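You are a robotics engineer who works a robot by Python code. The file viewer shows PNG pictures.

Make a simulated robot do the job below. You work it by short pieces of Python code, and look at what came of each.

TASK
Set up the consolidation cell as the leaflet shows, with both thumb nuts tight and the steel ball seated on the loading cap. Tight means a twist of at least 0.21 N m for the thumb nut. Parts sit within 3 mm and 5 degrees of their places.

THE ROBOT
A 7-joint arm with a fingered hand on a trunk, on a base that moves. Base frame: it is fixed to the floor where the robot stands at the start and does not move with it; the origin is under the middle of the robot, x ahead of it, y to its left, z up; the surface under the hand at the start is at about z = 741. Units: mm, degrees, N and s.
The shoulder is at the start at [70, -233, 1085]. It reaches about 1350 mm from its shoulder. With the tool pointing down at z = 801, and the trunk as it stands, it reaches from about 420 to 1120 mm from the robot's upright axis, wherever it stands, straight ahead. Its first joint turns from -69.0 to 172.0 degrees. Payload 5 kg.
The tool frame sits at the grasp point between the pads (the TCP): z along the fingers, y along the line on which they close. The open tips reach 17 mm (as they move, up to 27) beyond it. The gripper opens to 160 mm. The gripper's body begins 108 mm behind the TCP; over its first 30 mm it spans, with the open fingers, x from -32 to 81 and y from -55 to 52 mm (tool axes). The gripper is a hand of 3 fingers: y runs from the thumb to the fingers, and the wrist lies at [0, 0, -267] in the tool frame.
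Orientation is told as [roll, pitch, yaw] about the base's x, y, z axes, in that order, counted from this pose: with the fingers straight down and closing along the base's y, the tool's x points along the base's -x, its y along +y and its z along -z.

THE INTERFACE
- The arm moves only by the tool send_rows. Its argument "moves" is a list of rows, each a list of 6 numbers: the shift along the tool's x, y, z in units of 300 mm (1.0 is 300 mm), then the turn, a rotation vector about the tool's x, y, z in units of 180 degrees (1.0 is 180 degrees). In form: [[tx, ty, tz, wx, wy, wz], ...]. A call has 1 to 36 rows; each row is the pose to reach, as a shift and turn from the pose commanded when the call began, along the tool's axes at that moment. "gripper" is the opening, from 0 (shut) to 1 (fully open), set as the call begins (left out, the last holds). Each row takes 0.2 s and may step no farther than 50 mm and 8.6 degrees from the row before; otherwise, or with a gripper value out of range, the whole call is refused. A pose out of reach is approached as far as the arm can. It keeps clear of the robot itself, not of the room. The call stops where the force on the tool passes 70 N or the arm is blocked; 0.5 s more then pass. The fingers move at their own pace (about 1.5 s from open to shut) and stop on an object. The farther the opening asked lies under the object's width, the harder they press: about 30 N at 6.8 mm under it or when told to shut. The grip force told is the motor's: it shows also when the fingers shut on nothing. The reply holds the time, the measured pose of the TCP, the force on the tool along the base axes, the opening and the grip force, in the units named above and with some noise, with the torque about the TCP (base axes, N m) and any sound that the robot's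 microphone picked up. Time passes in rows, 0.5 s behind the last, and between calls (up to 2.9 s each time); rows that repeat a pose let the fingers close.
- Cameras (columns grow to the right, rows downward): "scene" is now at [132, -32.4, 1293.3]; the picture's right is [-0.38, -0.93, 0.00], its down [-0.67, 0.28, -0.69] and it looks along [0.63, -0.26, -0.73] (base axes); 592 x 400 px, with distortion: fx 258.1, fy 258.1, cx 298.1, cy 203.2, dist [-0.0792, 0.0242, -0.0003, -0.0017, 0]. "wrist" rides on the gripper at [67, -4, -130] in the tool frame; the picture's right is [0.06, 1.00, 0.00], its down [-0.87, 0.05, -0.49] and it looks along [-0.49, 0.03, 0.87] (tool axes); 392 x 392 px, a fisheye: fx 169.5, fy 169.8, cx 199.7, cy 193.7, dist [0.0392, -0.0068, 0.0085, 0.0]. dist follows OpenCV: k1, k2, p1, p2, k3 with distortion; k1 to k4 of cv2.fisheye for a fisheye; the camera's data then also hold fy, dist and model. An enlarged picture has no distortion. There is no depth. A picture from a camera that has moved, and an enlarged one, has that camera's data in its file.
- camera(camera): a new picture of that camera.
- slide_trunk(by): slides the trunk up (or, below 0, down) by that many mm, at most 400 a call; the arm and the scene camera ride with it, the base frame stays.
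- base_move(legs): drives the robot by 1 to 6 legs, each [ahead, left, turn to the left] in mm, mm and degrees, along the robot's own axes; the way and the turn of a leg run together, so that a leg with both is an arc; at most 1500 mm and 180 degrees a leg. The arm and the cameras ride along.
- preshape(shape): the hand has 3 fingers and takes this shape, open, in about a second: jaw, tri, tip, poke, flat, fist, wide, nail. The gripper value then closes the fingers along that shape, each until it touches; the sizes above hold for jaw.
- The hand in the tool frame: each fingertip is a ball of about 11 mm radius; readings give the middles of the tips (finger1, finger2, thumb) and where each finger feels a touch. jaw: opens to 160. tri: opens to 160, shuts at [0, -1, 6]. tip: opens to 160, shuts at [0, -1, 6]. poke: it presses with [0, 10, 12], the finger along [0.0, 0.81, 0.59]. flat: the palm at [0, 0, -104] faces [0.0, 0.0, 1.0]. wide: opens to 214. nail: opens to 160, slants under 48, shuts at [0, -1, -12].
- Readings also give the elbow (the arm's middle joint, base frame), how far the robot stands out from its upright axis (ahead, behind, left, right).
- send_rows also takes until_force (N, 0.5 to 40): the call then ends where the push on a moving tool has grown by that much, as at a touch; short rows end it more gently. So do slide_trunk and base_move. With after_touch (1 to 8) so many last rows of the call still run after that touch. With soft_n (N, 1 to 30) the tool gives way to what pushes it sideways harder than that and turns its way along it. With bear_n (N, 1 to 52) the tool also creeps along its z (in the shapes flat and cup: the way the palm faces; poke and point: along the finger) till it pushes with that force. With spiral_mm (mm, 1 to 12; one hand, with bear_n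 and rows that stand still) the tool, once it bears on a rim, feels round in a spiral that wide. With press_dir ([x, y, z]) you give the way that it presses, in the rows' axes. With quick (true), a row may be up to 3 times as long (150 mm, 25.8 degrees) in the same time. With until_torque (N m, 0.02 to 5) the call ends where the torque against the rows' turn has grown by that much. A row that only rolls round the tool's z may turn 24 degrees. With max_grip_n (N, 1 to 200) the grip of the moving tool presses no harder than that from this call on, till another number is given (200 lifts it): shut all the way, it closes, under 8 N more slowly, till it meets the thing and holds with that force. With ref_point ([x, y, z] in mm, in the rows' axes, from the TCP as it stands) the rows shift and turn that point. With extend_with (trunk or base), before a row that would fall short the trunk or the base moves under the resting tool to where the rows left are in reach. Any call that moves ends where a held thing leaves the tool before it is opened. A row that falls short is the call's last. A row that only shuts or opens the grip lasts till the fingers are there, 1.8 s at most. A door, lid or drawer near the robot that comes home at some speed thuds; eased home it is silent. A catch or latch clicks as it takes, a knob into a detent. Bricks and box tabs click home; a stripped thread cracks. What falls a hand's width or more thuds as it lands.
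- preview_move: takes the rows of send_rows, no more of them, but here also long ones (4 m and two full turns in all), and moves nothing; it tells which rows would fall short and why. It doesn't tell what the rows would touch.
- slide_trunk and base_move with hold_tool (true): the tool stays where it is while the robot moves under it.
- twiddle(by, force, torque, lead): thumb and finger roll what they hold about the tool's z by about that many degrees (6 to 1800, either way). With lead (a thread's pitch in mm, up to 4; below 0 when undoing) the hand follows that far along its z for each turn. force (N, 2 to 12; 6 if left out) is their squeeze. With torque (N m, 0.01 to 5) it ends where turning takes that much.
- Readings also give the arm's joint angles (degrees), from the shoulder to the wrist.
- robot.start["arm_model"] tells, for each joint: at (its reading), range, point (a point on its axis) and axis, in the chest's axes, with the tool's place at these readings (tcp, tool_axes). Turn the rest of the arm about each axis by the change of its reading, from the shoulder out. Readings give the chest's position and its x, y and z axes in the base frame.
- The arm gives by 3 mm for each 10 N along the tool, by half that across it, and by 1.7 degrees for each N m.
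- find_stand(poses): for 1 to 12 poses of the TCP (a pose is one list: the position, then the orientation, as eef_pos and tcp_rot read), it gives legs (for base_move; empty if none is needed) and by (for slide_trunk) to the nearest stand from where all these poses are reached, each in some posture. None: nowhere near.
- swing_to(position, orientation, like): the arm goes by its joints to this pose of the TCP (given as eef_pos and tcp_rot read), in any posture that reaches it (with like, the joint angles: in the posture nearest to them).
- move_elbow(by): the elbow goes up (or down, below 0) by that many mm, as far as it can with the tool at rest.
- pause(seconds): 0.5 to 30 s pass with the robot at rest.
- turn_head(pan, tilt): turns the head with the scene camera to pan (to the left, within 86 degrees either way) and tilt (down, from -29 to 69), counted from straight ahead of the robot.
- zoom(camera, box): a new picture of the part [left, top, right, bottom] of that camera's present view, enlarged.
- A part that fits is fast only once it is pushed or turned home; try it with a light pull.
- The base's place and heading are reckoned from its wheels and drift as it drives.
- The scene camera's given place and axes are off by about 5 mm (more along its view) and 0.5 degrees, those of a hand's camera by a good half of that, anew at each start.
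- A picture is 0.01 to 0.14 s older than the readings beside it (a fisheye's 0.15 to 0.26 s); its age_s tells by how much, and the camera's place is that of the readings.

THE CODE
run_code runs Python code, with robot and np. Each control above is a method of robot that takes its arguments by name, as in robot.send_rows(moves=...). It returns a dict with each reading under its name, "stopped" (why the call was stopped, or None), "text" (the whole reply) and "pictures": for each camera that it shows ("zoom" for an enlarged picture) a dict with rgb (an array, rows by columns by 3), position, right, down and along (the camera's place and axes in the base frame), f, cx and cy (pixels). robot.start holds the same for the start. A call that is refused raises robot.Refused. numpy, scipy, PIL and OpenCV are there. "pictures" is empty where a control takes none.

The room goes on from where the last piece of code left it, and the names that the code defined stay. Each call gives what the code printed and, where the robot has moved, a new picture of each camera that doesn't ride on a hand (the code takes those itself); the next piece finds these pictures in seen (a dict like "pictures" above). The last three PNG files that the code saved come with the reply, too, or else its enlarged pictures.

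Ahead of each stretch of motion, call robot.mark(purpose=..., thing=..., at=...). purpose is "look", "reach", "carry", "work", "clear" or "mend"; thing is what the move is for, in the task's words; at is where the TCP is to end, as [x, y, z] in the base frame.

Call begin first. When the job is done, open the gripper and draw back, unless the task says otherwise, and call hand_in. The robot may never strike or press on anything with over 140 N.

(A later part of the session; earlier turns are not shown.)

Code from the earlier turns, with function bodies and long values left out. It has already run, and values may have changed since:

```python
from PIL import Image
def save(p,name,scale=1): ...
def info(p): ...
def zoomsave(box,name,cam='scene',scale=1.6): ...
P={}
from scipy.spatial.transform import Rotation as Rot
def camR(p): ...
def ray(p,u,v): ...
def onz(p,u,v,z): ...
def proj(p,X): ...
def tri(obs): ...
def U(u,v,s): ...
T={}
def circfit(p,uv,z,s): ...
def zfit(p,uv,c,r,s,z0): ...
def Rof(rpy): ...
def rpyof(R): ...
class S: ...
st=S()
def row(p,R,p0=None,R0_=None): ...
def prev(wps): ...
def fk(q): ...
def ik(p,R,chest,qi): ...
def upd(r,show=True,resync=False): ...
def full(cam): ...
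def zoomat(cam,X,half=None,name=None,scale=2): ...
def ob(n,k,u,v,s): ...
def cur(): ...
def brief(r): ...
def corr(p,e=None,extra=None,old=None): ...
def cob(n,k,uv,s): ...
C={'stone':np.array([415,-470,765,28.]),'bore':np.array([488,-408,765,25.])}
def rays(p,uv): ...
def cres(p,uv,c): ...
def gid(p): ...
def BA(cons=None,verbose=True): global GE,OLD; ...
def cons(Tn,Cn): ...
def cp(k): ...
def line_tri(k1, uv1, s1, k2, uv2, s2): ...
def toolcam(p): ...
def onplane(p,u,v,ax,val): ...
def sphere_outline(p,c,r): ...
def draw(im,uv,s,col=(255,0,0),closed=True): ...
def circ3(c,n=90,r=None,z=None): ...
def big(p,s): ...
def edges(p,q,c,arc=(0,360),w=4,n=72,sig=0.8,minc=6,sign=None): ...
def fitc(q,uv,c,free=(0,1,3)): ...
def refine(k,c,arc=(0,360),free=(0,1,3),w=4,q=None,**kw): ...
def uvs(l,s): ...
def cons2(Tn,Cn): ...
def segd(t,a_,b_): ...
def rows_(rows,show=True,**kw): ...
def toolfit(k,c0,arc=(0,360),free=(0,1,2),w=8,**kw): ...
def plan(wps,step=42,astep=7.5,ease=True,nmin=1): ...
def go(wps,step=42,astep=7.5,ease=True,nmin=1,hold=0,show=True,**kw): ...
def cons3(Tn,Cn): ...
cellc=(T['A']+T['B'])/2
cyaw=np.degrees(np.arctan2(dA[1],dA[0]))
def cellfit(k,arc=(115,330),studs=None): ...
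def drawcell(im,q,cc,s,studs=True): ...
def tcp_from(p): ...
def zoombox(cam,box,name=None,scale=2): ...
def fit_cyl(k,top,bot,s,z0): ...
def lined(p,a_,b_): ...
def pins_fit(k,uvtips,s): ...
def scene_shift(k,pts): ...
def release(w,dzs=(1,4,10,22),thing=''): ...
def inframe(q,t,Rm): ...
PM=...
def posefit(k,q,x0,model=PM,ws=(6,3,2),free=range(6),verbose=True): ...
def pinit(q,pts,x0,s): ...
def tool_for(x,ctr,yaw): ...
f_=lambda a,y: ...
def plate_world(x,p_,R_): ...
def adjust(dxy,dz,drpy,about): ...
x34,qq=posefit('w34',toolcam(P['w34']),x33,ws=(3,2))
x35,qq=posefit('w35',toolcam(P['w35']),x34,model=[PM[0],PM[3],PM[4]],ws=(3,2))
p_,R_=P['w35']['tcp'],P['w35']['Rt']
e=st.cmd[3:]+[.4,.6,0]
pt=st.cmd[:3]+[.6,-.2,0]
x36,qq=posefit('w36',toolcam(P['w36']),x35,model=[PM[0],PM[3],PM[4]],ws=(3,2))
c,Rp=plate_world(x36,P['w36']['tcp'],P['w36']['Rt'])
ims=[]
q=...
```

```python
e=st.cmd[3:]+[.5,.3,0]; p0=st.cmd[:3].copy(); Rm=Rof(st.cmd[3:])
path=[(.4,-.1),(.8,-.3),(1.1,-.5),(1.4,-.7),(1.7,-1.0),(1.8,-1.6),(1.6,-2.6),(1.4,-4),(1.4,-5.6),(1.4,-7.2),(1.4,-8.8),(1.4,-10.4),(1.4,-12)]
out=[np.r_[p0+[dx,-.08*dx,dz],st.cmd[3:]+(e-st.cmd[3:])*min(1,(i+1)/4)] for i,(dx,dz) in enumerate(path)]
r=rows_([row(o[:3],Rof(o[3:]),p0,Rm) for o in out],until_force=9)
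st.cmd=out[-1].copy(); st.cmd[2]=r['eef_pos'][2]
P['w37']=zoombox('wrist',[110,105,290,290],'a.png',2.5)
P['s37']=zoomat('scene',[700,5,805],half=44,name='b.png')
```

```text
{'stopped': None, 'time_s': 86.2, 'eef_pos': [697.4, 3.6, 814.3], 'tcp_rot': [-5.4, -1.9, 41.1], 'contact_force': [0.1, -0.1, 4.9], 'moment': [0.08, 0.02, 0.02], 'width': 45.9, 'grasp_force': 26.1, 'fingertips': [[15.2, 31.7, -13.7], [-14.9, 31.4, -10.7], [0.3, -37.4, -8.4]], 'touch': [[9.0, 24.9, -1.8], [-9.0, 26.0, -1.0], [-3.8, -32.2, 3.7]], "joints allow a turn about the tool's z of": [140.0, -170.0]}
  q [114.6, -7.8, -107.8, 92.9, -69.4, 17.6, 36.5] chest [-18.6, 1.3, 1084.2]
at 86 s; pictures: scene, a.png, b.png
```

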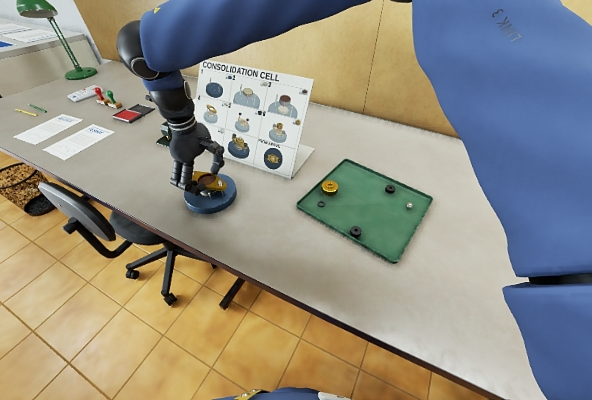

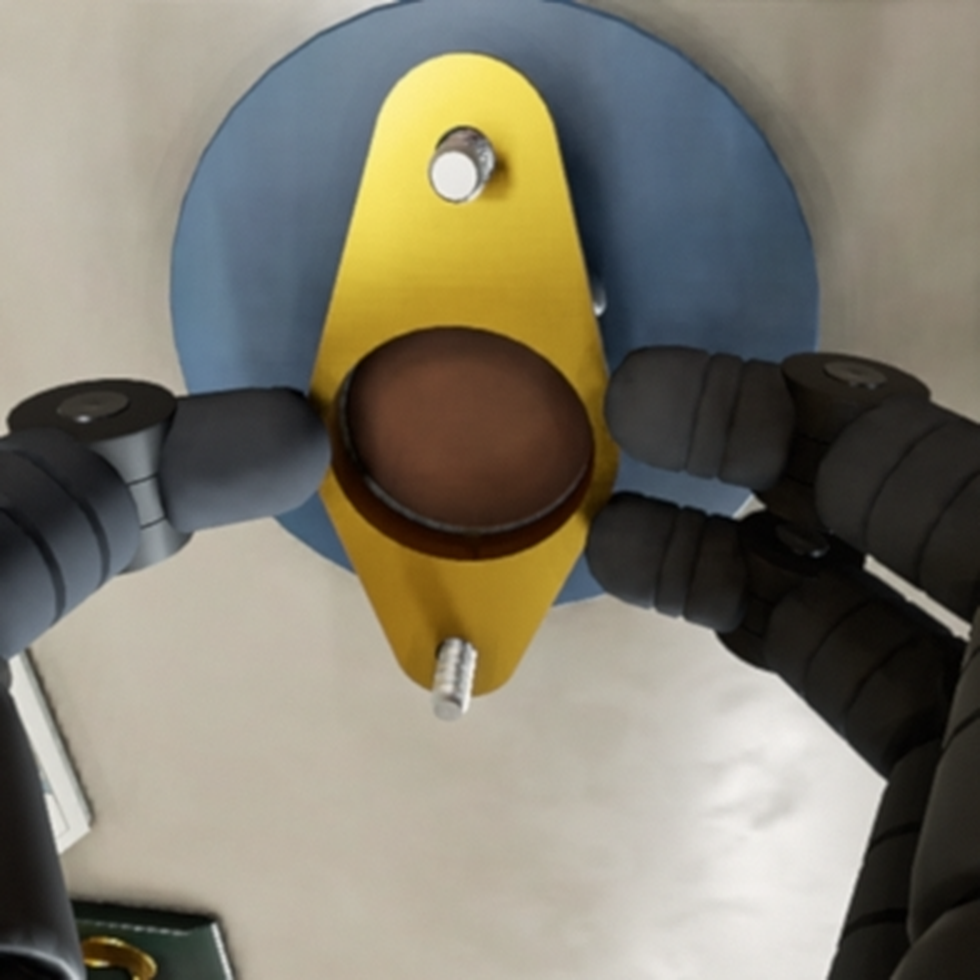

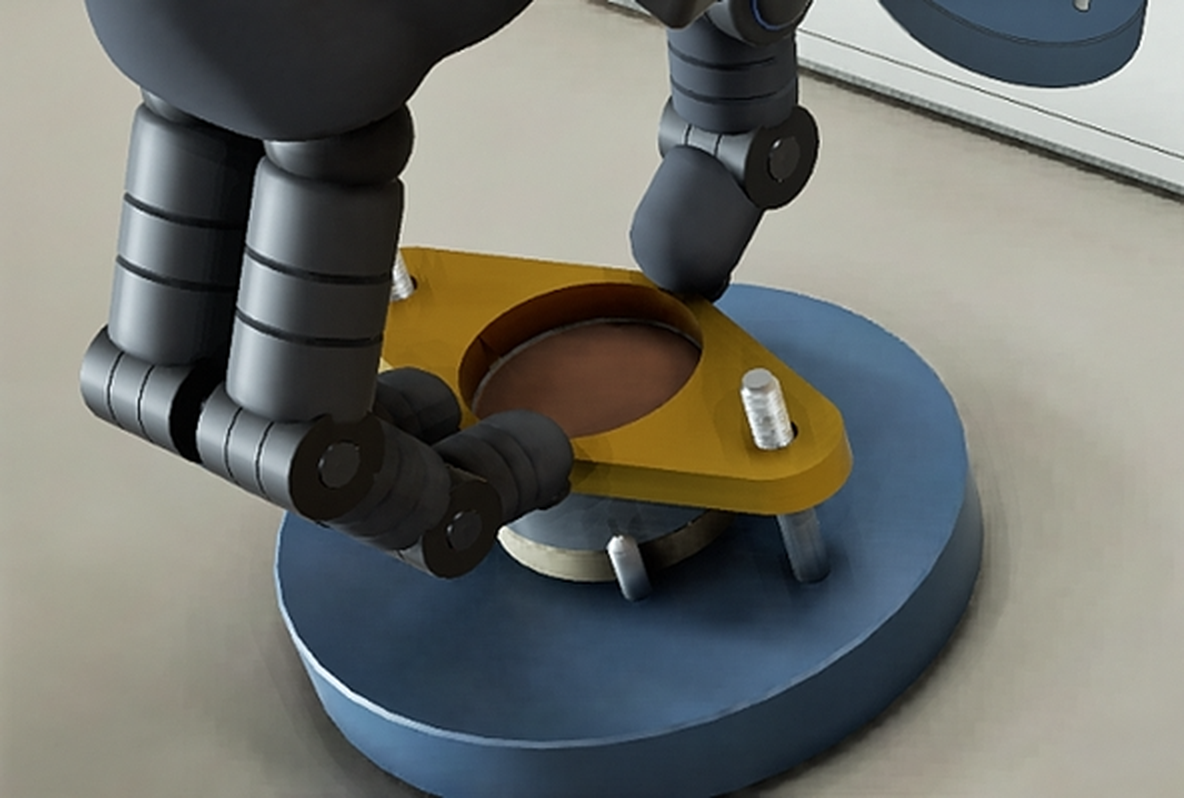

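```python
q=corr(P['w26']); n2w=onz(q,*U(488,827,2.5),769)
for z_ in (765,767,769):
    a_,b_=onz(q,*U(100,835,2.5),z_),onz(q,*U(800,868,2.5),z_)
    print(z_,lined(n2w,a_,b_),np.degrees(np.arctan2(*(a_-b_)[1::-1])))
print('floor edge',lined(n2w,onz(q,*U(100,817,2.5),753.2),onz(q,*U(800,845,2.5),753.2)))
print(line_tri('w2_b',[(660,812),(900,470)],2.5,'s_t2',[(20,556),(380,778)],2))
q=cp('s_t2')
for z_ in (765,767,769): print(z_,lined(T['n2'],onz(q,*U(20,553,2),z_),onz(q,*U(380,775,2),z_)), lined(T['n1'],onz(q,*U(600,22,2),z_),onz(q,*U(1060,228,2),z_)))
print(fitc(q,uvs([(197,588),(215,559),(250,550),(297,566),(316,605),(297,634),(262,641),(215,621)],2),[*T['n2'],14])[0])
P['s38']=zoomat('scene',[425,-331,762],half=20,name='a.png')
P['s38b']=zoomat('scene',[530,-509,762],half=20,name='b.png')
```

```text
765 14.830460662635495 30.830863502985704
767 12.42732386058438 30.83086350298571
769 10.02418705853325 30.830863502985704
floor edge 20.217715090133474
(np.float64(761.9008651600462), [array([ 537.92, -234.02,  761.9 ]), array([ 418.5 , -308.97,  761.9 ])])
765 23.60687831041255 47.057495375324066
767 25.04404687217197 44.565468106944145
769 26.48121543393141 42.07344083856424
[ 424.84 -331.04  769.05   13.97]
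at 86 s; pictures: a.png, b.png
```

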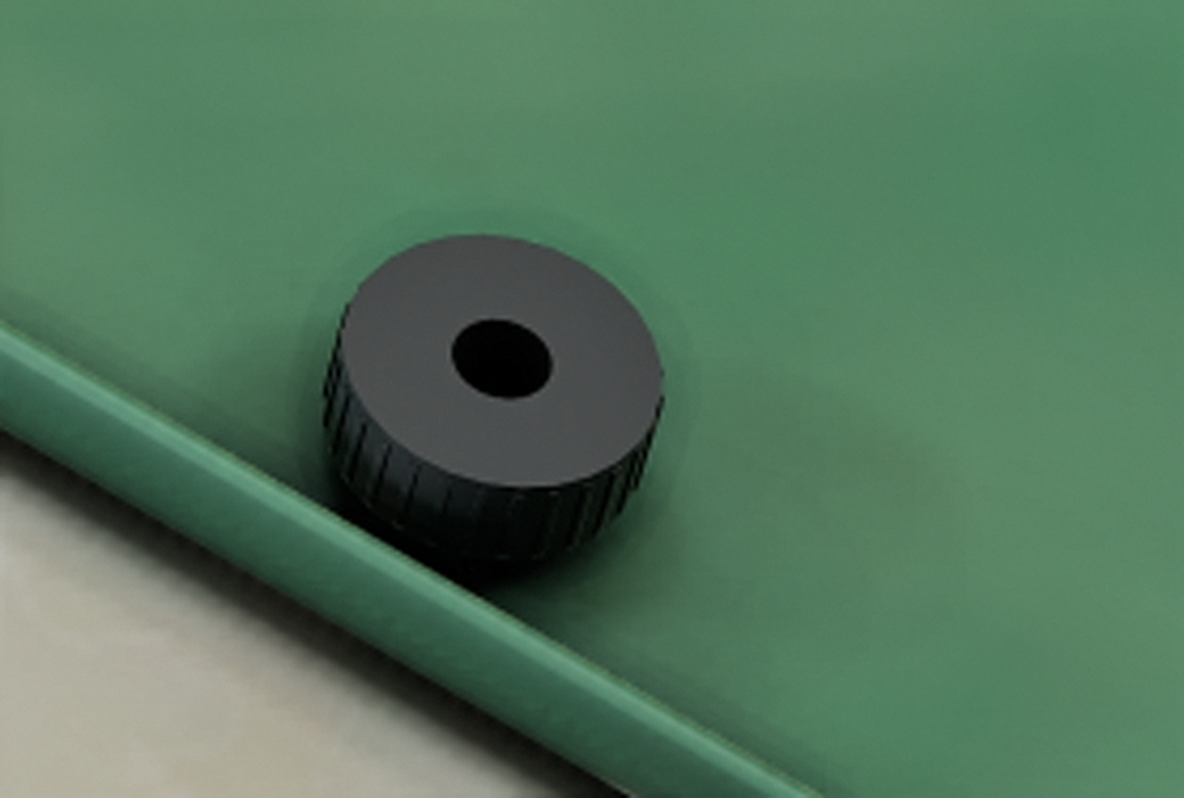

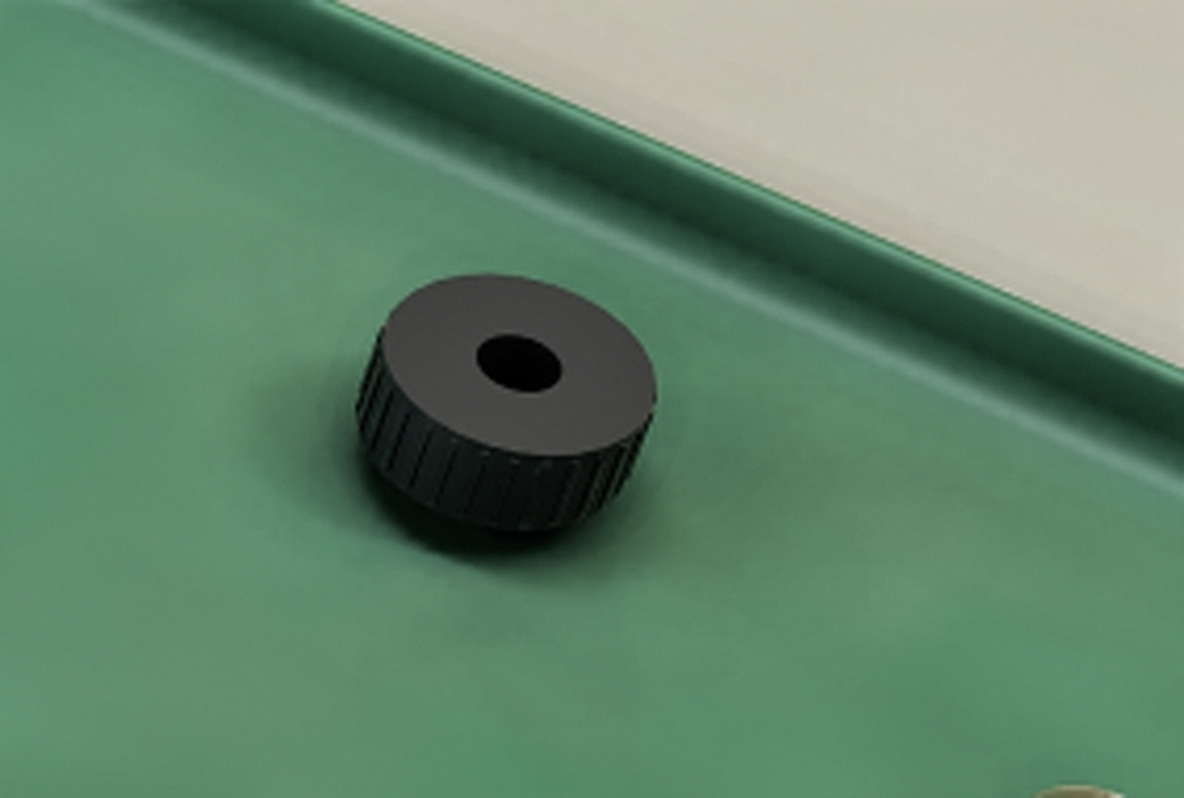

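```python
st.cmd[2]=810.5
release(64,(2,5,12,26,46),'clamp plate')
P['s39']=zoomat('scene',[700,5,805],half=44,name='b.png')
n1=T['n1'].copy()
robot.mark(purpose='reach',thing='thumb nut',at=[n1[0],n1[1],755])
r=go([([650,-50,872],[-2,-1,48]),([548,-230,855],62),([530,-440,812],77),([n1[0],n1[1],783],80)],step=42,gripper=33/160)
r=upd(robot.pause(seconds=0.5),show=False); brief(r)
P['w40']=zoombox('wrist',[145,125,255,235],'a.png',2.5)
```

```text
None 63.5 [0.3, 0.2, -0.2]
15 rows; cmd [ 529.89 -509.53  783.      0.      0.     80.  ] err [-0.49 -0.97  3.4   0.    0.1  -0.4 ]
{'stopped': None, 'time_s': 92.3, 'eef_pos': [529.4, -510.5, 786.4], 'tcp_rot': [0.0, 0.1, 79.6], 'contact_force': [0.9, 0.5, 1.3], 'moment': [-0.01, -0.03, 0.01], 'width': 33.6, 'grasp_force': 0.0, 'fingertips': [[14.6, 26.2, -11.9], [-15.5, 27.5, -12.1], [0.2, -27.9, -13.6]], "joints allow a turn about the tool's z of": [210.0, -140.0]}
  q [120.1, 41.0, -124.8, 113.0, -68.6, 14.8, -35.1] chest [-19.9, -1.8, 1085.3]
{'stopped': None, 'time_s': 92.8, 'eef_pos': [529.3, -510.5, 786.3], 'tcp_rot': [0.0, 0.1, 79.6], 'contact_force': [0.1, 0.0, -0.6], 'mean force': [-0.13, 0.05, -0.07], 'moment': [0.0, 0.03, 0.0], 'width': 33.6, 'grasp_force': 0.1, 'fingertips': [[14.6, 26.2, -11.9], [-15.5, 27.5, -12.1], [0.2, -27.9, -13.6]]}
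  q [120.0, 41.0, -124.8, 113.0, -68.6, 14.7, -35.1] chest [-20.0, -1.8, 1085.3]
at 93 s; pictures: scene, b.png, a.png
```

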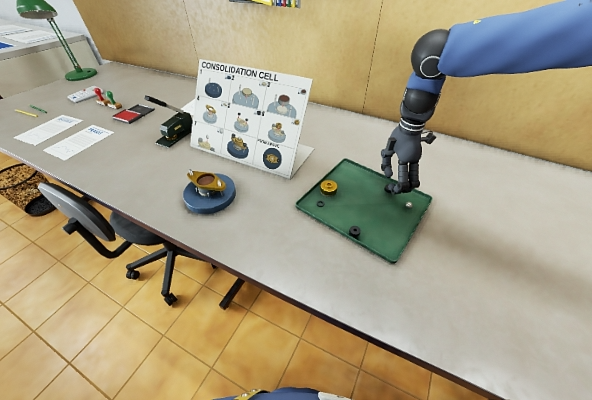

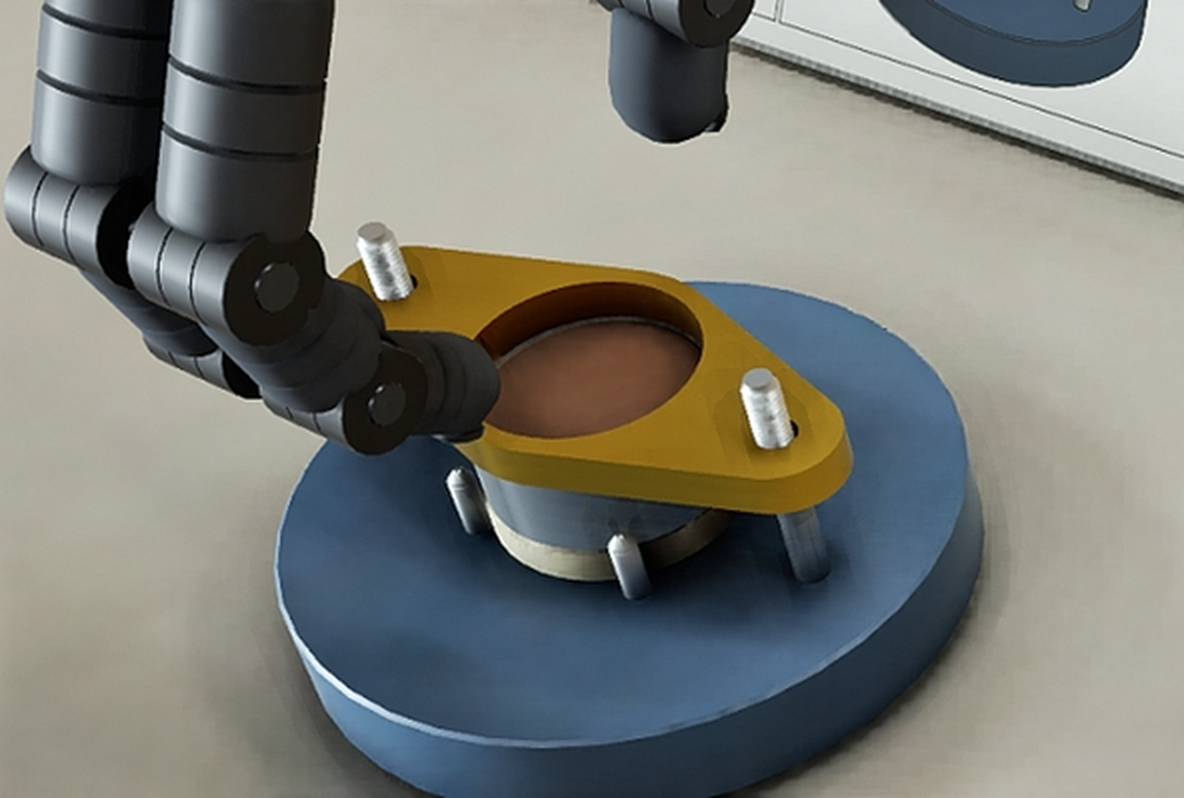

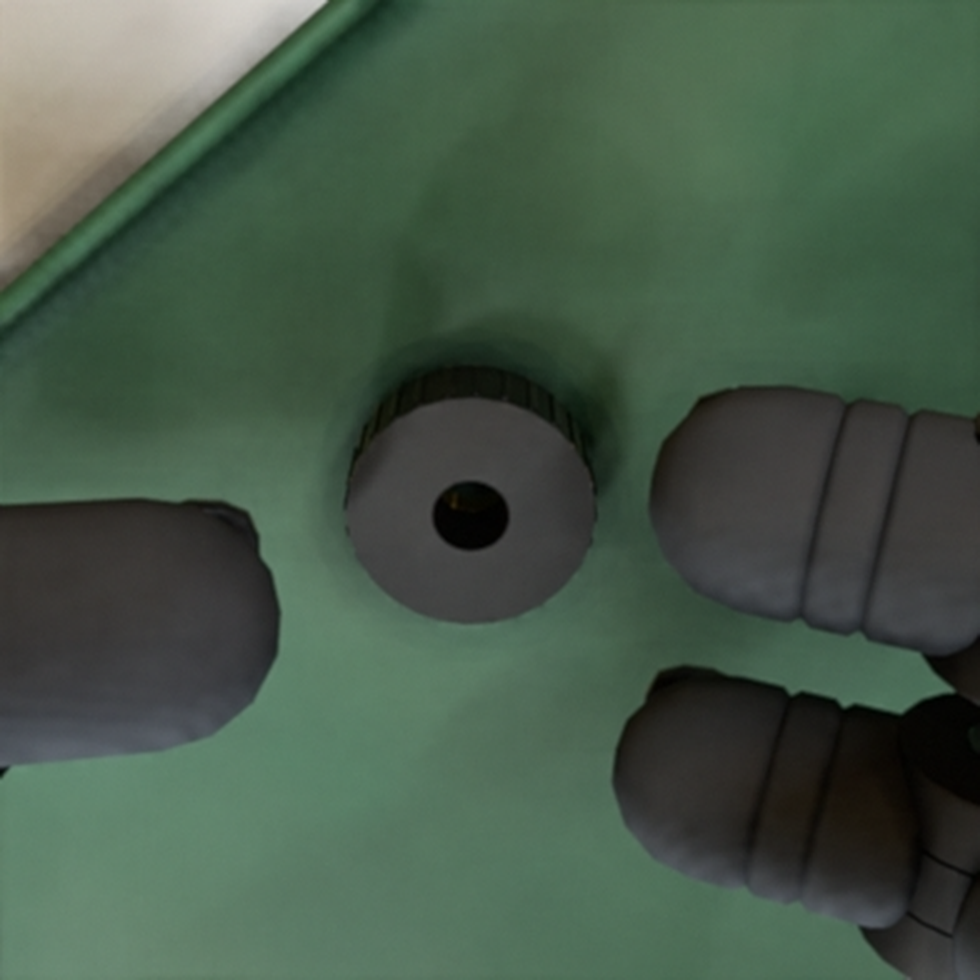

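```python
st.cmd[2]=785.5
def nutfit(k,c0,w=6,arcs=[(-50,50),(130,230)]):
    q=toolcam(P[k]); x=np.r_[c0,0,0,0.]
    return posefit(k,q,x,model=[([0,0,0,14.0],arcs,None),([0,0,0,4.2],(0,360),1)],ws=(w,2,1.5),free=(0,1,2))[0]
q=toolcam(P['w40']); c0=onplane(q,*U(471,515,2.5),2,17.3); print(c0)
print(refine('w40',[*c0,4.2],q=q,w=2,sign=1)[0],refine('w40',[*c0,14],q=q,w=2,arc=[(-50,50),(130,230)])[0])
xn=nutfit('w40',c0,w=2)
R_=P['w40']['Rt']; print(P['w40']['tcp'])
d=R_@np.array([c0[0],c0[1]-2,0]); t=st.cmd[:2]+d[:2]
r=go([(np.r_[t,770],80),(np.r_[t,754.3],80)],step=5,ease=False,until_force=3)
P['w41']=zoombox('wrist',[145,140,255,250],'a.png',2.5)
```

```text
[-1.04  0.64 17.3 ]
[-1.15  0.57 17.3   4.28] [-1.12  0.58 17.3  14.01]
w40 [-0.99  0.57 17.02  0.    0.    0.  ] [(40, -0.07), (36, 0.28)] 0.1887144971190038
[ 531.09 -509.71  786.04]
7 rows; cmd [ 531.41 -508.75  754.3     0.      0.     80.  ] err [ 0.19 -1.85 -0.6  -0.1   0.1  -0.4 ]
{'stopped': None, 'time_s': 94.7, 'eef_pos': [531.6, -510.6, 753.7], 'tcp_rot': [-0.1, 0.1, 79.6], 'contact_force': [0.7, 0.9, 0.0], 'moment': [-0.04, -0.03, 0.0], 'width': 33.6, 'grasp_force': 0.1, 'fingertips': [[14.6, 26.2, -11.9], [-15.5, 27.5, -12.1], [0.2, -27.9, -13.6]], 'touch': [None, None, [7.0, -57.5, -10.0]], "joints allow a turn about the tool's z of": [210.0, -140.0]}
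  q [117.7, 40.6, -125.9, 112.6, -66.6, 12.4, -35.0] chest [-20.0, -1.8, 1085.5]
at 95 s; pictures: scene, a.png
```

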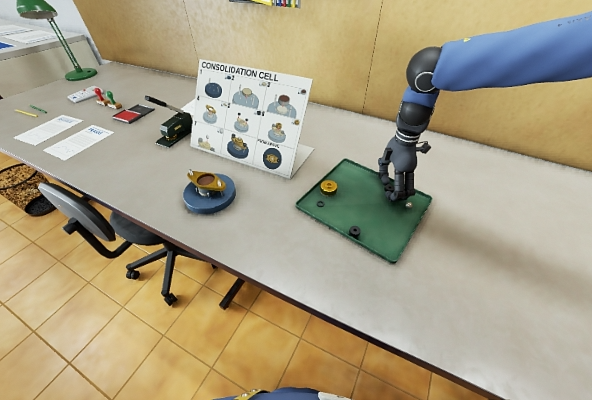

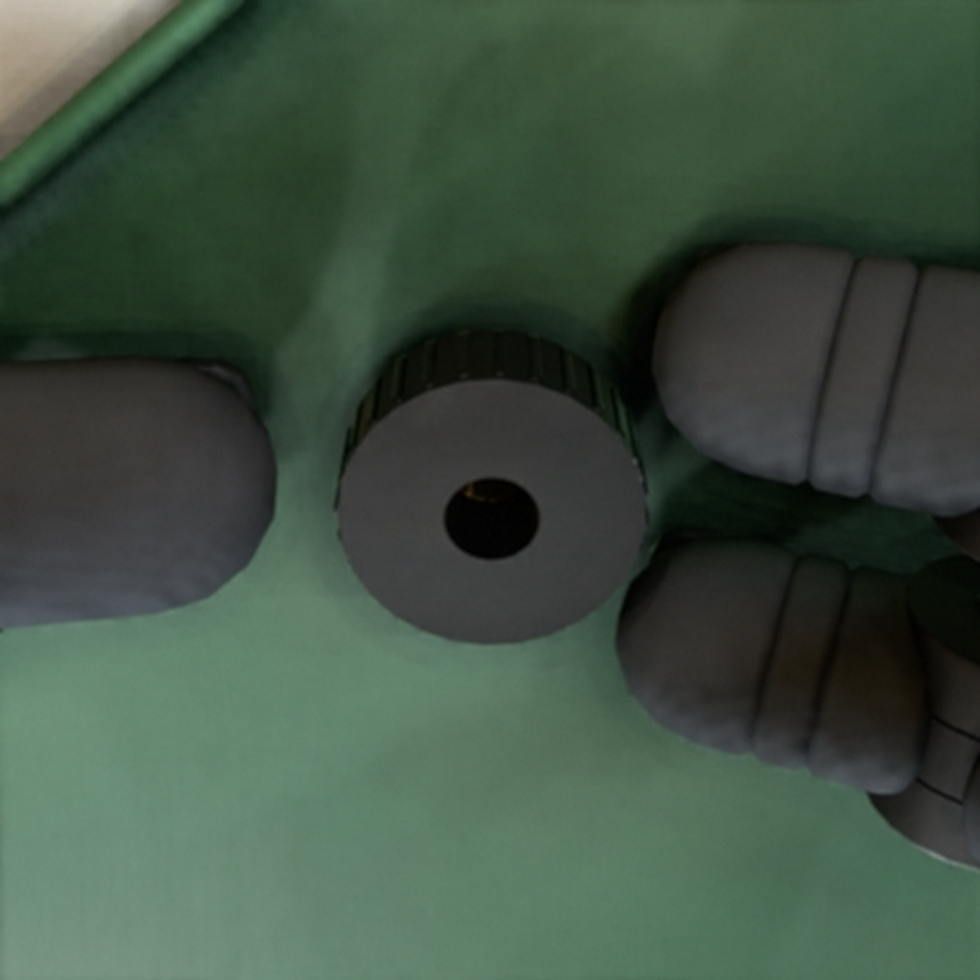

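```python
q=toolcam(P['w41']); c0=onplane(q,*U(491,518,2.5),2,-15); print(nutfit('w41',c0,w=2))
r=go([(st.cmd[:3],80)],ease=False,gripper=0.0,max_grip_n=8)
if r['grasp_force']>3 and r['width']>12:
    robot.mark(purpose='carry',thing='thumb nut',at=[662,-33,834])
    r=go([(st.cmd[:3]+[0,0,24],80)],step=10)
P['w42']=zoombox('wrist',[145,140,255,250],'a.png',2.5)
```

```text
w41 [ -0.38   2.64 -14.7    0.     0.     0.  ] [(40, -0.09), (36, 0.41)] 0.2540216233115594
[ -0.38   2.64 -14.7    0.     0.     0.  ]
1 rows; cmd [ 531.41 -508.75  754.3     0.      0.     80.  ] err [ 0.19 -1.85 -0.9   0.    0.1  -0.4 ]
{'stopped': None, 'time_s': 96.1, 'eef_pos': [531.6, -510.6, 753.4], 'tcp_rot': [0.0, 0.1, 79.6], 'contact_force': [-0.4, -0.5, 0.3], 'mean force': [-0.12, 0.04, 0.3], 'moment': [0.02, -0.02, 0.02], 'width': 17.7, 'grasp_force': 8.2, 'fingertips': [[15.4, 17.3, -11.6], [-14.6, 18.0, -11.9], [-0.8, -21.9, -14.1]], 'touch': [[7.8, 11.8, -12.0], [-10.2, 11.8, -12.0], [-2.4, -12.6, -14.9]], "joints allow a turn about the tool's z of": [210.0, -140.0]}
  q [117.7, 40.6, -125.9, 112.5, -66.6, 12.4, -34.9] chest [-19.9, -1.9, 1085.5]
4 rows; cmd [ 531.41 -508.75  778.3     0.      0.     80.  ] err [ 0.39 -1.25 -1.4  -0.1   0.1  -0.4 ]
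{'stopped': None, 'time_s': 97.2, 'eef_pos': [531.8, -510.0, 776.9], 'tcp_rot': [-0.1, 0.1, 79.6], 'contact_force': [-0.3, -1.2, -0.8], 'moment': [0.0, -0.01, -0.02], 'width': 16.8, 'grasp_force': 8.3, 'fingertips': [[15.4, 17.3, -11.6], [-14.6, 18.0, -11.9], [-0.8, -21.9, -14.1]], 'touch': [[7.7, 11.0, -12.1], [-10.1, 11.8, -12.2], [-2.7, -13.1, -14.2]], "joints allow a turn about the tool's z of": [210.0, -140.0]}
  q [119.3, 40.9, -125.0, 112.9, -68.1, 14.0, -35.0] chest [-20.0, -1.8, 1085.5]
at 97 s; pictures: scene, a.png
```

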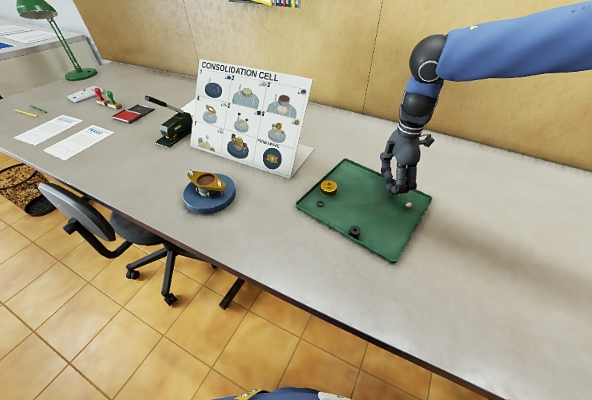

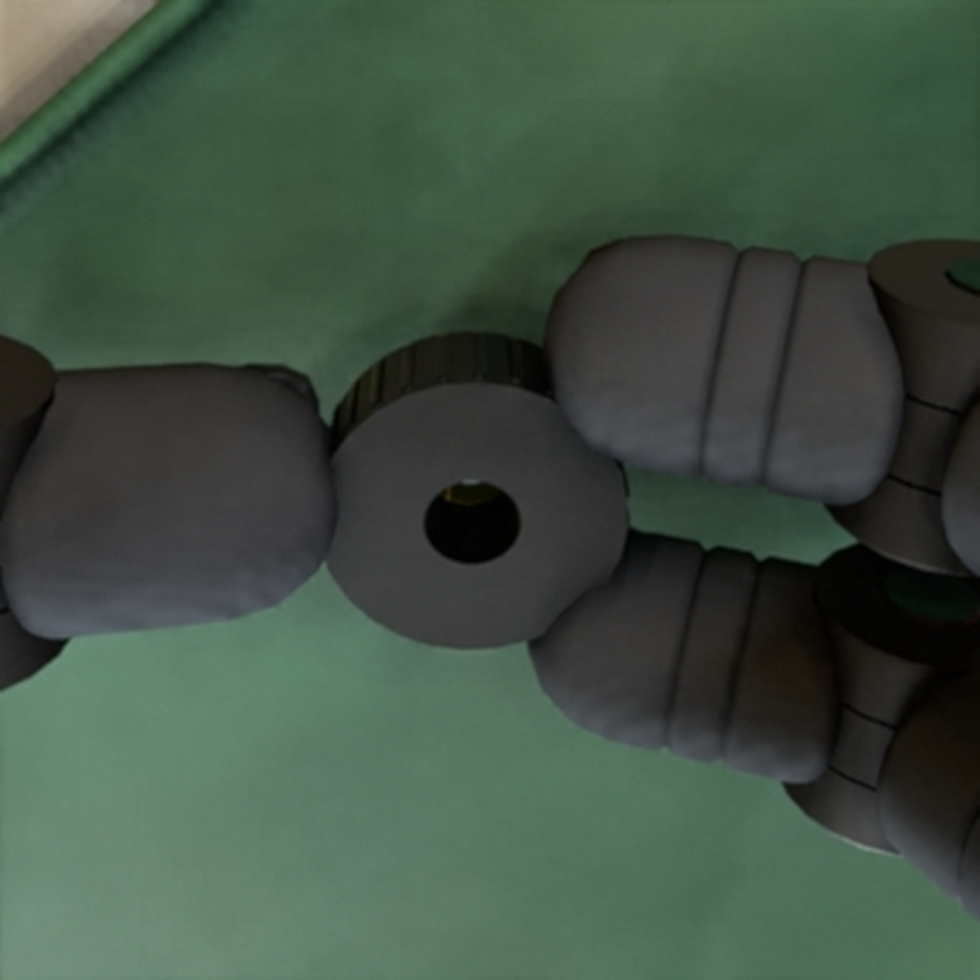

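```python
q=toolcam(P['w42']); c0=onplane(q,*U(472,521,2.5),2,-14.7); xn=nutfit('w42',c0,w=2,arcs=[(-50,25),(165,250)])
print(posefit('w42',q,xn,model=[([0,0,0,14.0],[(-50,25),(165,250)],None),([0,0,0,4.27],(0,360),1)],ws=(1.5,1.5),free=(0,1,2,3,4))[0])
ny=cyaw; tA=np.r_[T['A'][:2],840]-Rof([0,0,ny])@np.r_[xn[:2],0]+[-2.3,1.5,0]
robot.mark(purpose='carry',thing='thumb nut',at=[738,37,832])
r=go([([532,-430,812],76),([555,-200,858],60),([680,-20,868],46),(tA+[0,0,14],ny),(tA,ny)],step=40)
r=upd(robot.pause(seconds=0.5),show=False)
P['w43']=zoombox('wrist',[120,50,290,240],'a.png',2.5)
P['s43']=zoomat('scene',[720,20,830],half=36,name='b.png')
```

```text
w42 [ -0.05   0.89 -16.23   0.     0.     0.  ] [(32, -0.1), (36, 0.39)] 0.35236334433326555
w42 [  0.05   0.88 -16.34   1.13   0.52   0.  ] [(32, -0.03), (36, 0.1)] 0.2016262963022968
[  0.05   0.88 -16.34   1.13   0.52   0.  ]
18 rows; cmd [736.92  38.19 840.     0.     0.    42.71] err [ 0.98 -1.89 -3.6   0.    0.   -0.31]
{'stopped': None, 'time_s': 101.9, 'eef_pos': [737.9, 36.3, 836.4], 'tcp_rot': [0.0, 0.0, 42.4], 'contact_force': [-0.3, 0.3, 0.1], 'moment': [0.03, -0.01, 0.02], 'width': 15.3, 'grasp_force': 8.4, 'fingertips': [[15.2, 16.5, -11.0], [-14.6, 18.0, -11.9], [-0.8, -21.6, -12.1]], 'touch': [[8.3, 10.8, -11.9], [-9.9, 10.9, -10.8], [-2.2, -13.6, -12.5]], "joints allow a turn about the tool's z of": [150.0, -140.0]}
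  q [114.4, -12.2, -108.1, 80.7, -70.7, 27.0, 28.1] chest [-17.8, 2.2, 1083.4]
at 102 s; pictures: scene, a.png, b.png
```

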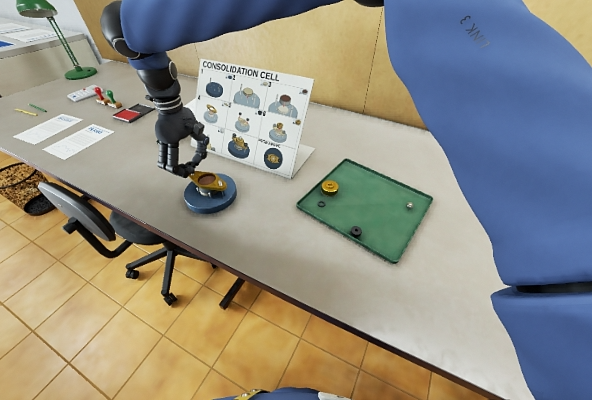

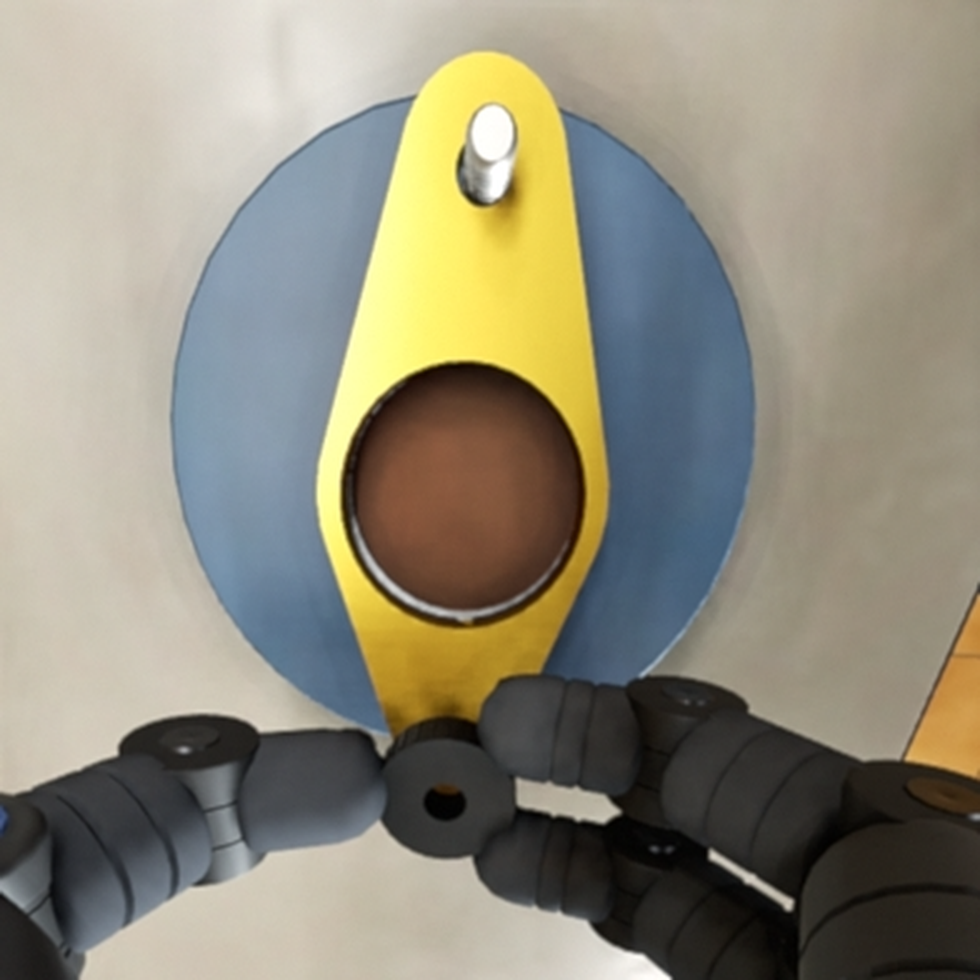

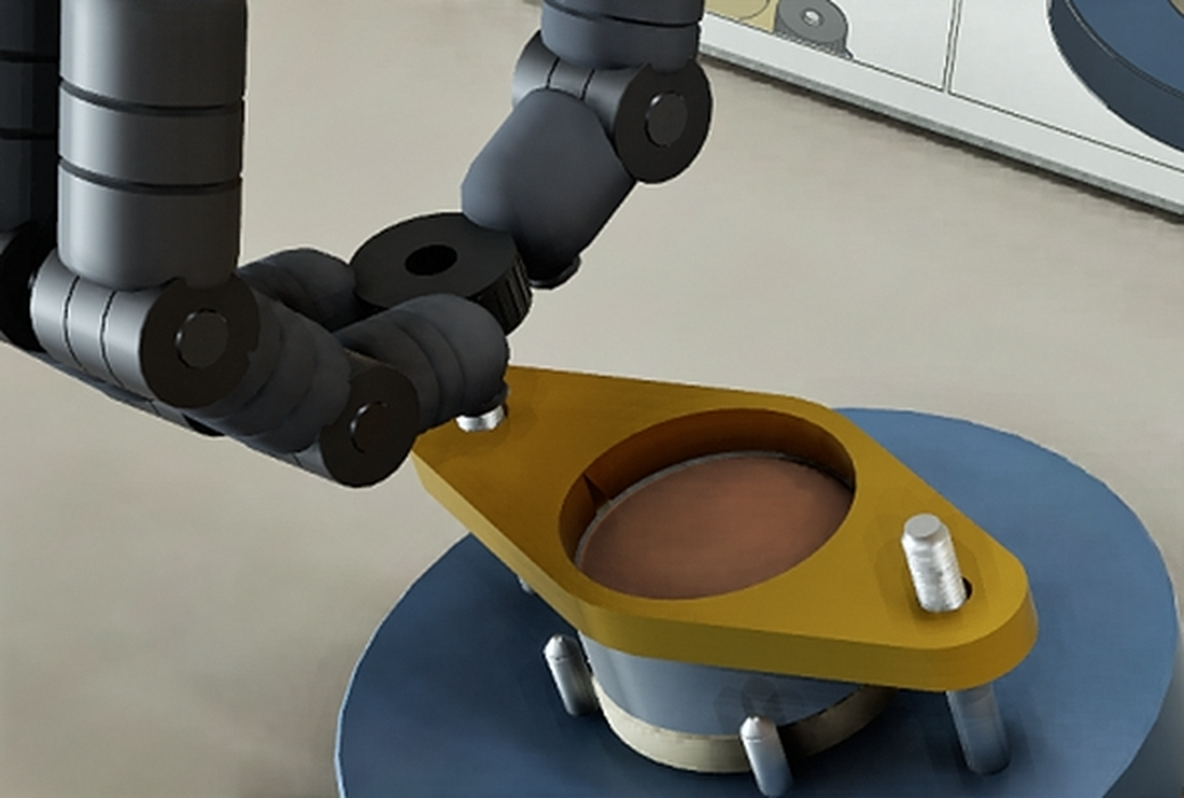

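```python
P['w43n']=zoombox('wrist',[160,160,240,240]); P['w43b']=zoombox('wrist',[170,50,240,120],'a.png',2.5)
q=corr(P['w43']); p_,R_=P['w43']['tcp'],P['w43']['Rt']; print('tcp',p_)
cb,uvb,e=refine('w43',C['base'],arc=[(70,195),(250,375)],w=6,free=(0,1,2)); print('base',cb,len(uvb),e.std())
cbo,uvo,e=refine('w43',[*cellc[:2],816.3,25.2],w=6,free=(0,1,2),sign=1); print('bore',cbo,len(uvo),e.std())
qb=corr(P['w43b']); X=onz(q,*U(491,133,2.5),833.3); sB,uvB,e=refine('w43b',[*X,3.0],w=2,free=(0,1,3),sign=-1); print('B',sB,len(uvB),e.std())
xn=nutfit('w43n',xn[:3],w=3,arcs=[(-50,25),(165,250)]); print('nut',p_+R_@xn[:3])
qs=corr(P['s43']); sh=scene_shift('s43',{'B':(923,526)}); print(sh)
for z_ in (851,852,853,854): print(z_,onz(qs,*U(430,260,2),z_)-sh-T['A'])
```

```text
tcp [738.58  34.79 836.57]
base [700.6    1.72 776.02  74.82] 40 0.44382733830207366
bore [701.02   1.3  817.27  25.2 ] 72 0.08408099447313046
B [662.4  -33.44 833.3    2.97] 72 0.18914974373605523
w43n [ -1.5    0.5  -13.48   0.     0.     0.  ] [(24, -0.02), (22, 0.13)] 0.5561841163831107
nut [739.37  36.16 850.04]
[-0.39 -0.11  0.  ]
851 [ 2.11 -1.17 17.75]
852 [ 0.68 -1.36 18.75]
853 [-0.76 -1.55 19.75]
854 [-2.2  -1.74 20.75]
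at 102 s; pictures: a.png
```

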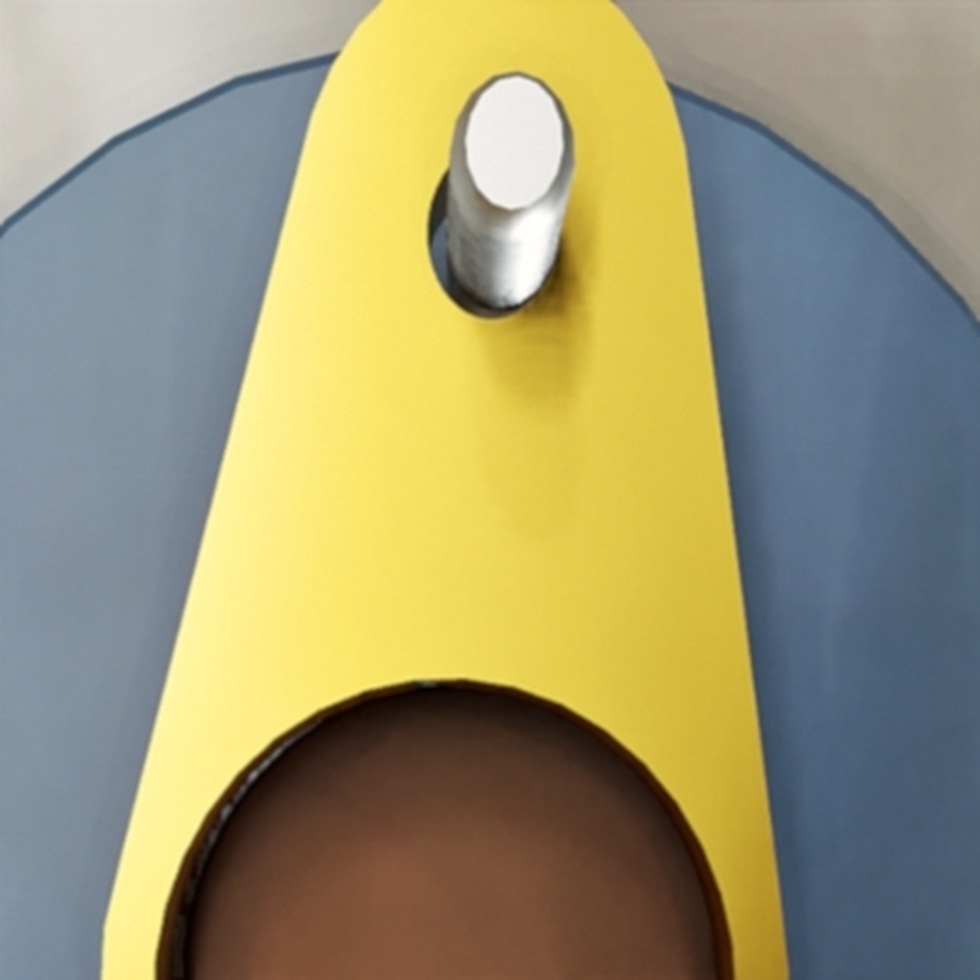

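```python
st.cmd[2]=836.5
t=st.cmd[:2]+[.4,1.6]
r=go([(np.r_[t,835.5],ny),(np.r_[t,822],ny)],step=1.3,ease=False,until_force=2.5)
P['w44']=zoombox('wrist',[120,50,290,240]); P['w44n']=zoombox('wrist',[160,160,240,240])
Image.fromarray(np.clip(255*(big(P['w44n'],2.5)/255.)**.55,0,255).astype(np.uint8)).save('a.png')
P['s44']=zoomat('scene',[720,20,830],half=36,name='b.png')
print(P['w44']['tcp'])
```

```text
12 rows; cmd [737.32  39.79 822.     0.     0.    42.71] err [ 1.48 -4.19  0.4   0.1   0.1  -0.31]
{'stopped': None, 'time_s': 105.2, 'eef_pos': [738.8, 35.6, 822.4], 'tcp_rot': [0.1, 0.1, 42.4], 'contact_force': [0.4, -0.1, -0.8], 'moment': [-0.01, 0.04, -0.01], 'width': 15.7, 'grasp_force': 8.2, 'fingertips': [[14.6, 16.2, -11.7], [-14.6, 18.0, -11.9], [-0.3, -21.9, -12.1]], 'touch': [[7.9, 11.1, -12.1], [-10.0, 11.2, -11.7], [-2.6, -13.4, -12.9]], "joints allow a turn about the tool's z of": [150.0, -130.0]}
  q [113.5, -12.5, -108.5, 80.5, -70.3, 26.2, 28.2] chest [-17.7, 2.2, 1083.4]
[740.34  35.05 823.14]
at 105 s; pictures: scene, a.png, b.png
```

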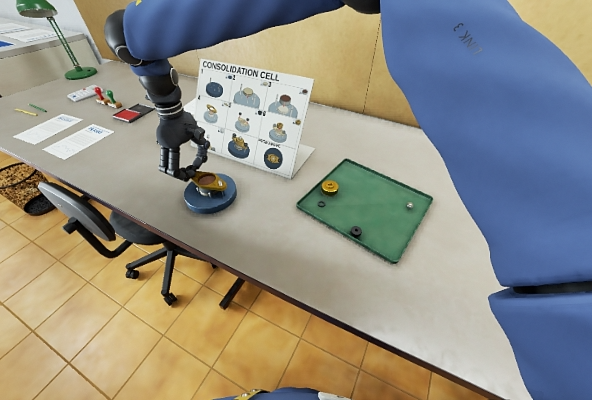

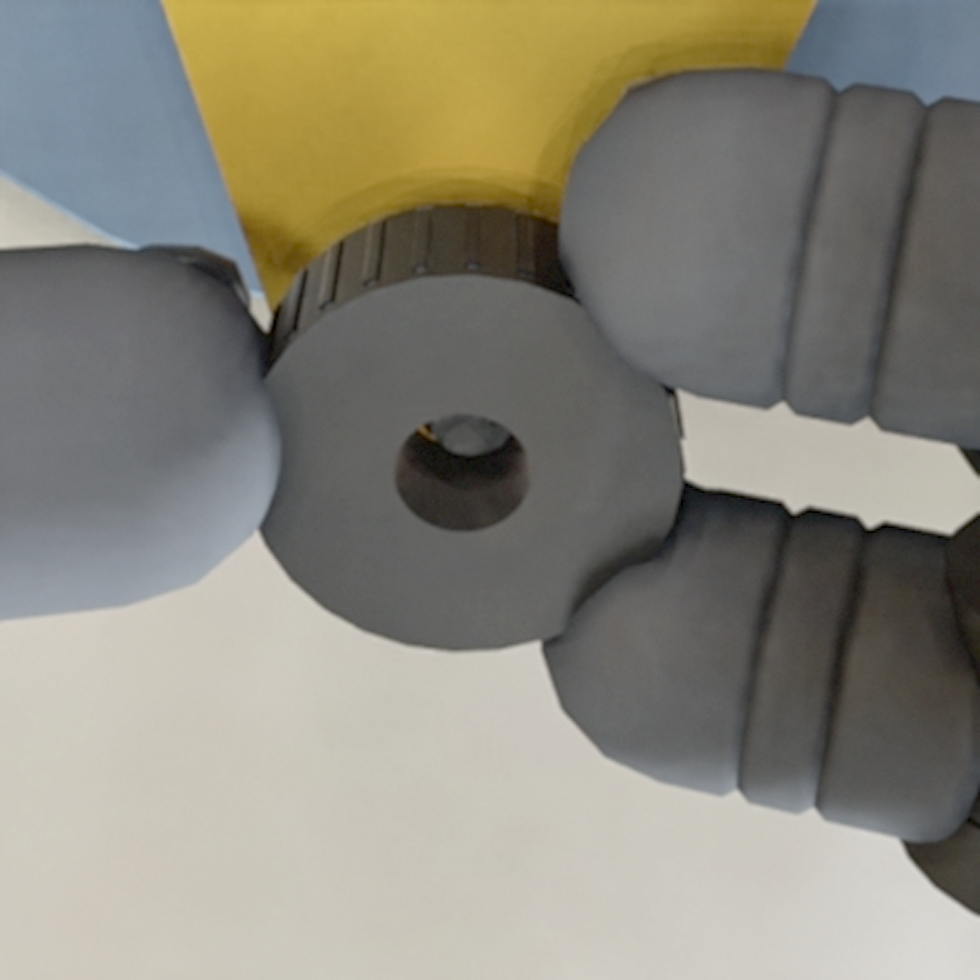

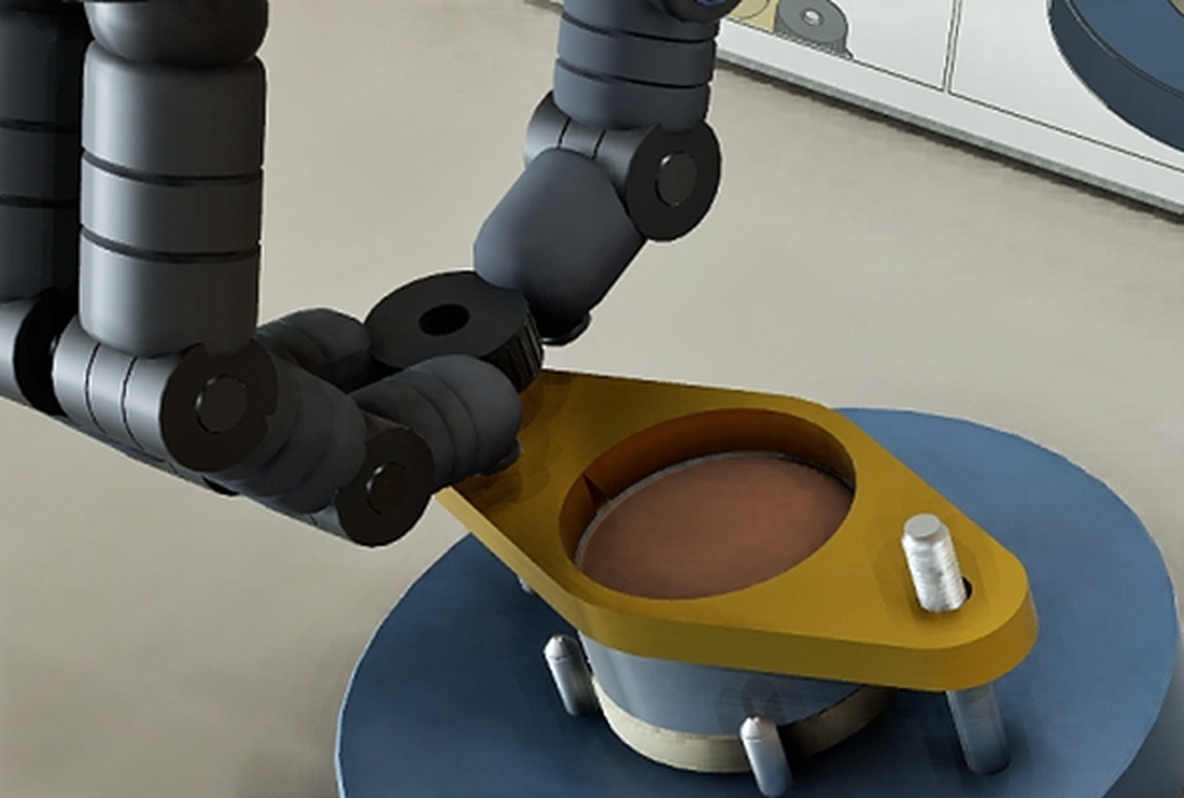

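```python
t=st.cmd[:2]
r=go([(np.r_[t,814],ny)],step=1.2,ease=False,until_force=2.5)
def bright(p,s,g=.55): return np.clip(255*(big(p,s)/255.)**g,0,255).astype(np.uint8)
P['w45n']=zoombox('wrist',[160,160,240,240]); Image.fromarray(bright(P['w45n'],2.5)).save('a.png')
P['s45']=zoomat('scene',[720,20,830],half=36); Image.fromarray(bright(P['s45'],2,.7)).save('b.png')
print(P['w45n']['tcp'])
```

```text
7 rows; cmd [737.32  39.79 820.2    0.     0.    42.71] err [ 0.58 -2.99  0.    0.1   0.1  -0.31]
{'stopped': "stopped in row 5: the force on the tool changed by as much as was asked; the commanded pose now lies on the row's line, as far along as the tool got", 'time_s': 106.7, 'eef_pos': [737.9, 36.8, 820.2], 'tcp_rot': [0.1, 0.1, 42.4], 'contact_force': [0.6, 0.1, 0.6], 'moment': [0.0, 0.02, 0.01], 'width': 15.9, 'grasp_force': 7.9, 'fingertips': [[14.6, 16.2, -11.7], [-14.6, 18.0, -11.9], [-0.3, -21.9, -12.1]], 'touch': [[7.6, 10.4, -12.4], [-9.9, 11.3, -11.6], [-1.9, -12.8, -12.5]], "joints allow a turn about the tool's z of": [150.0, -140.0], 'stopped in row 5': "the force on the tool changed by as much as was asked; the commanded pose now lies on the row's line, as far along as the tool got"}
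  q [113.3, -12.4, -108.5, 80.6, -70.2, 26.0, 28.3] chest [-17.8, 2.2, 1083.4]
[738.96  35.89 821.29]
at 107 s; pictures: scene, a.png, b.png
```

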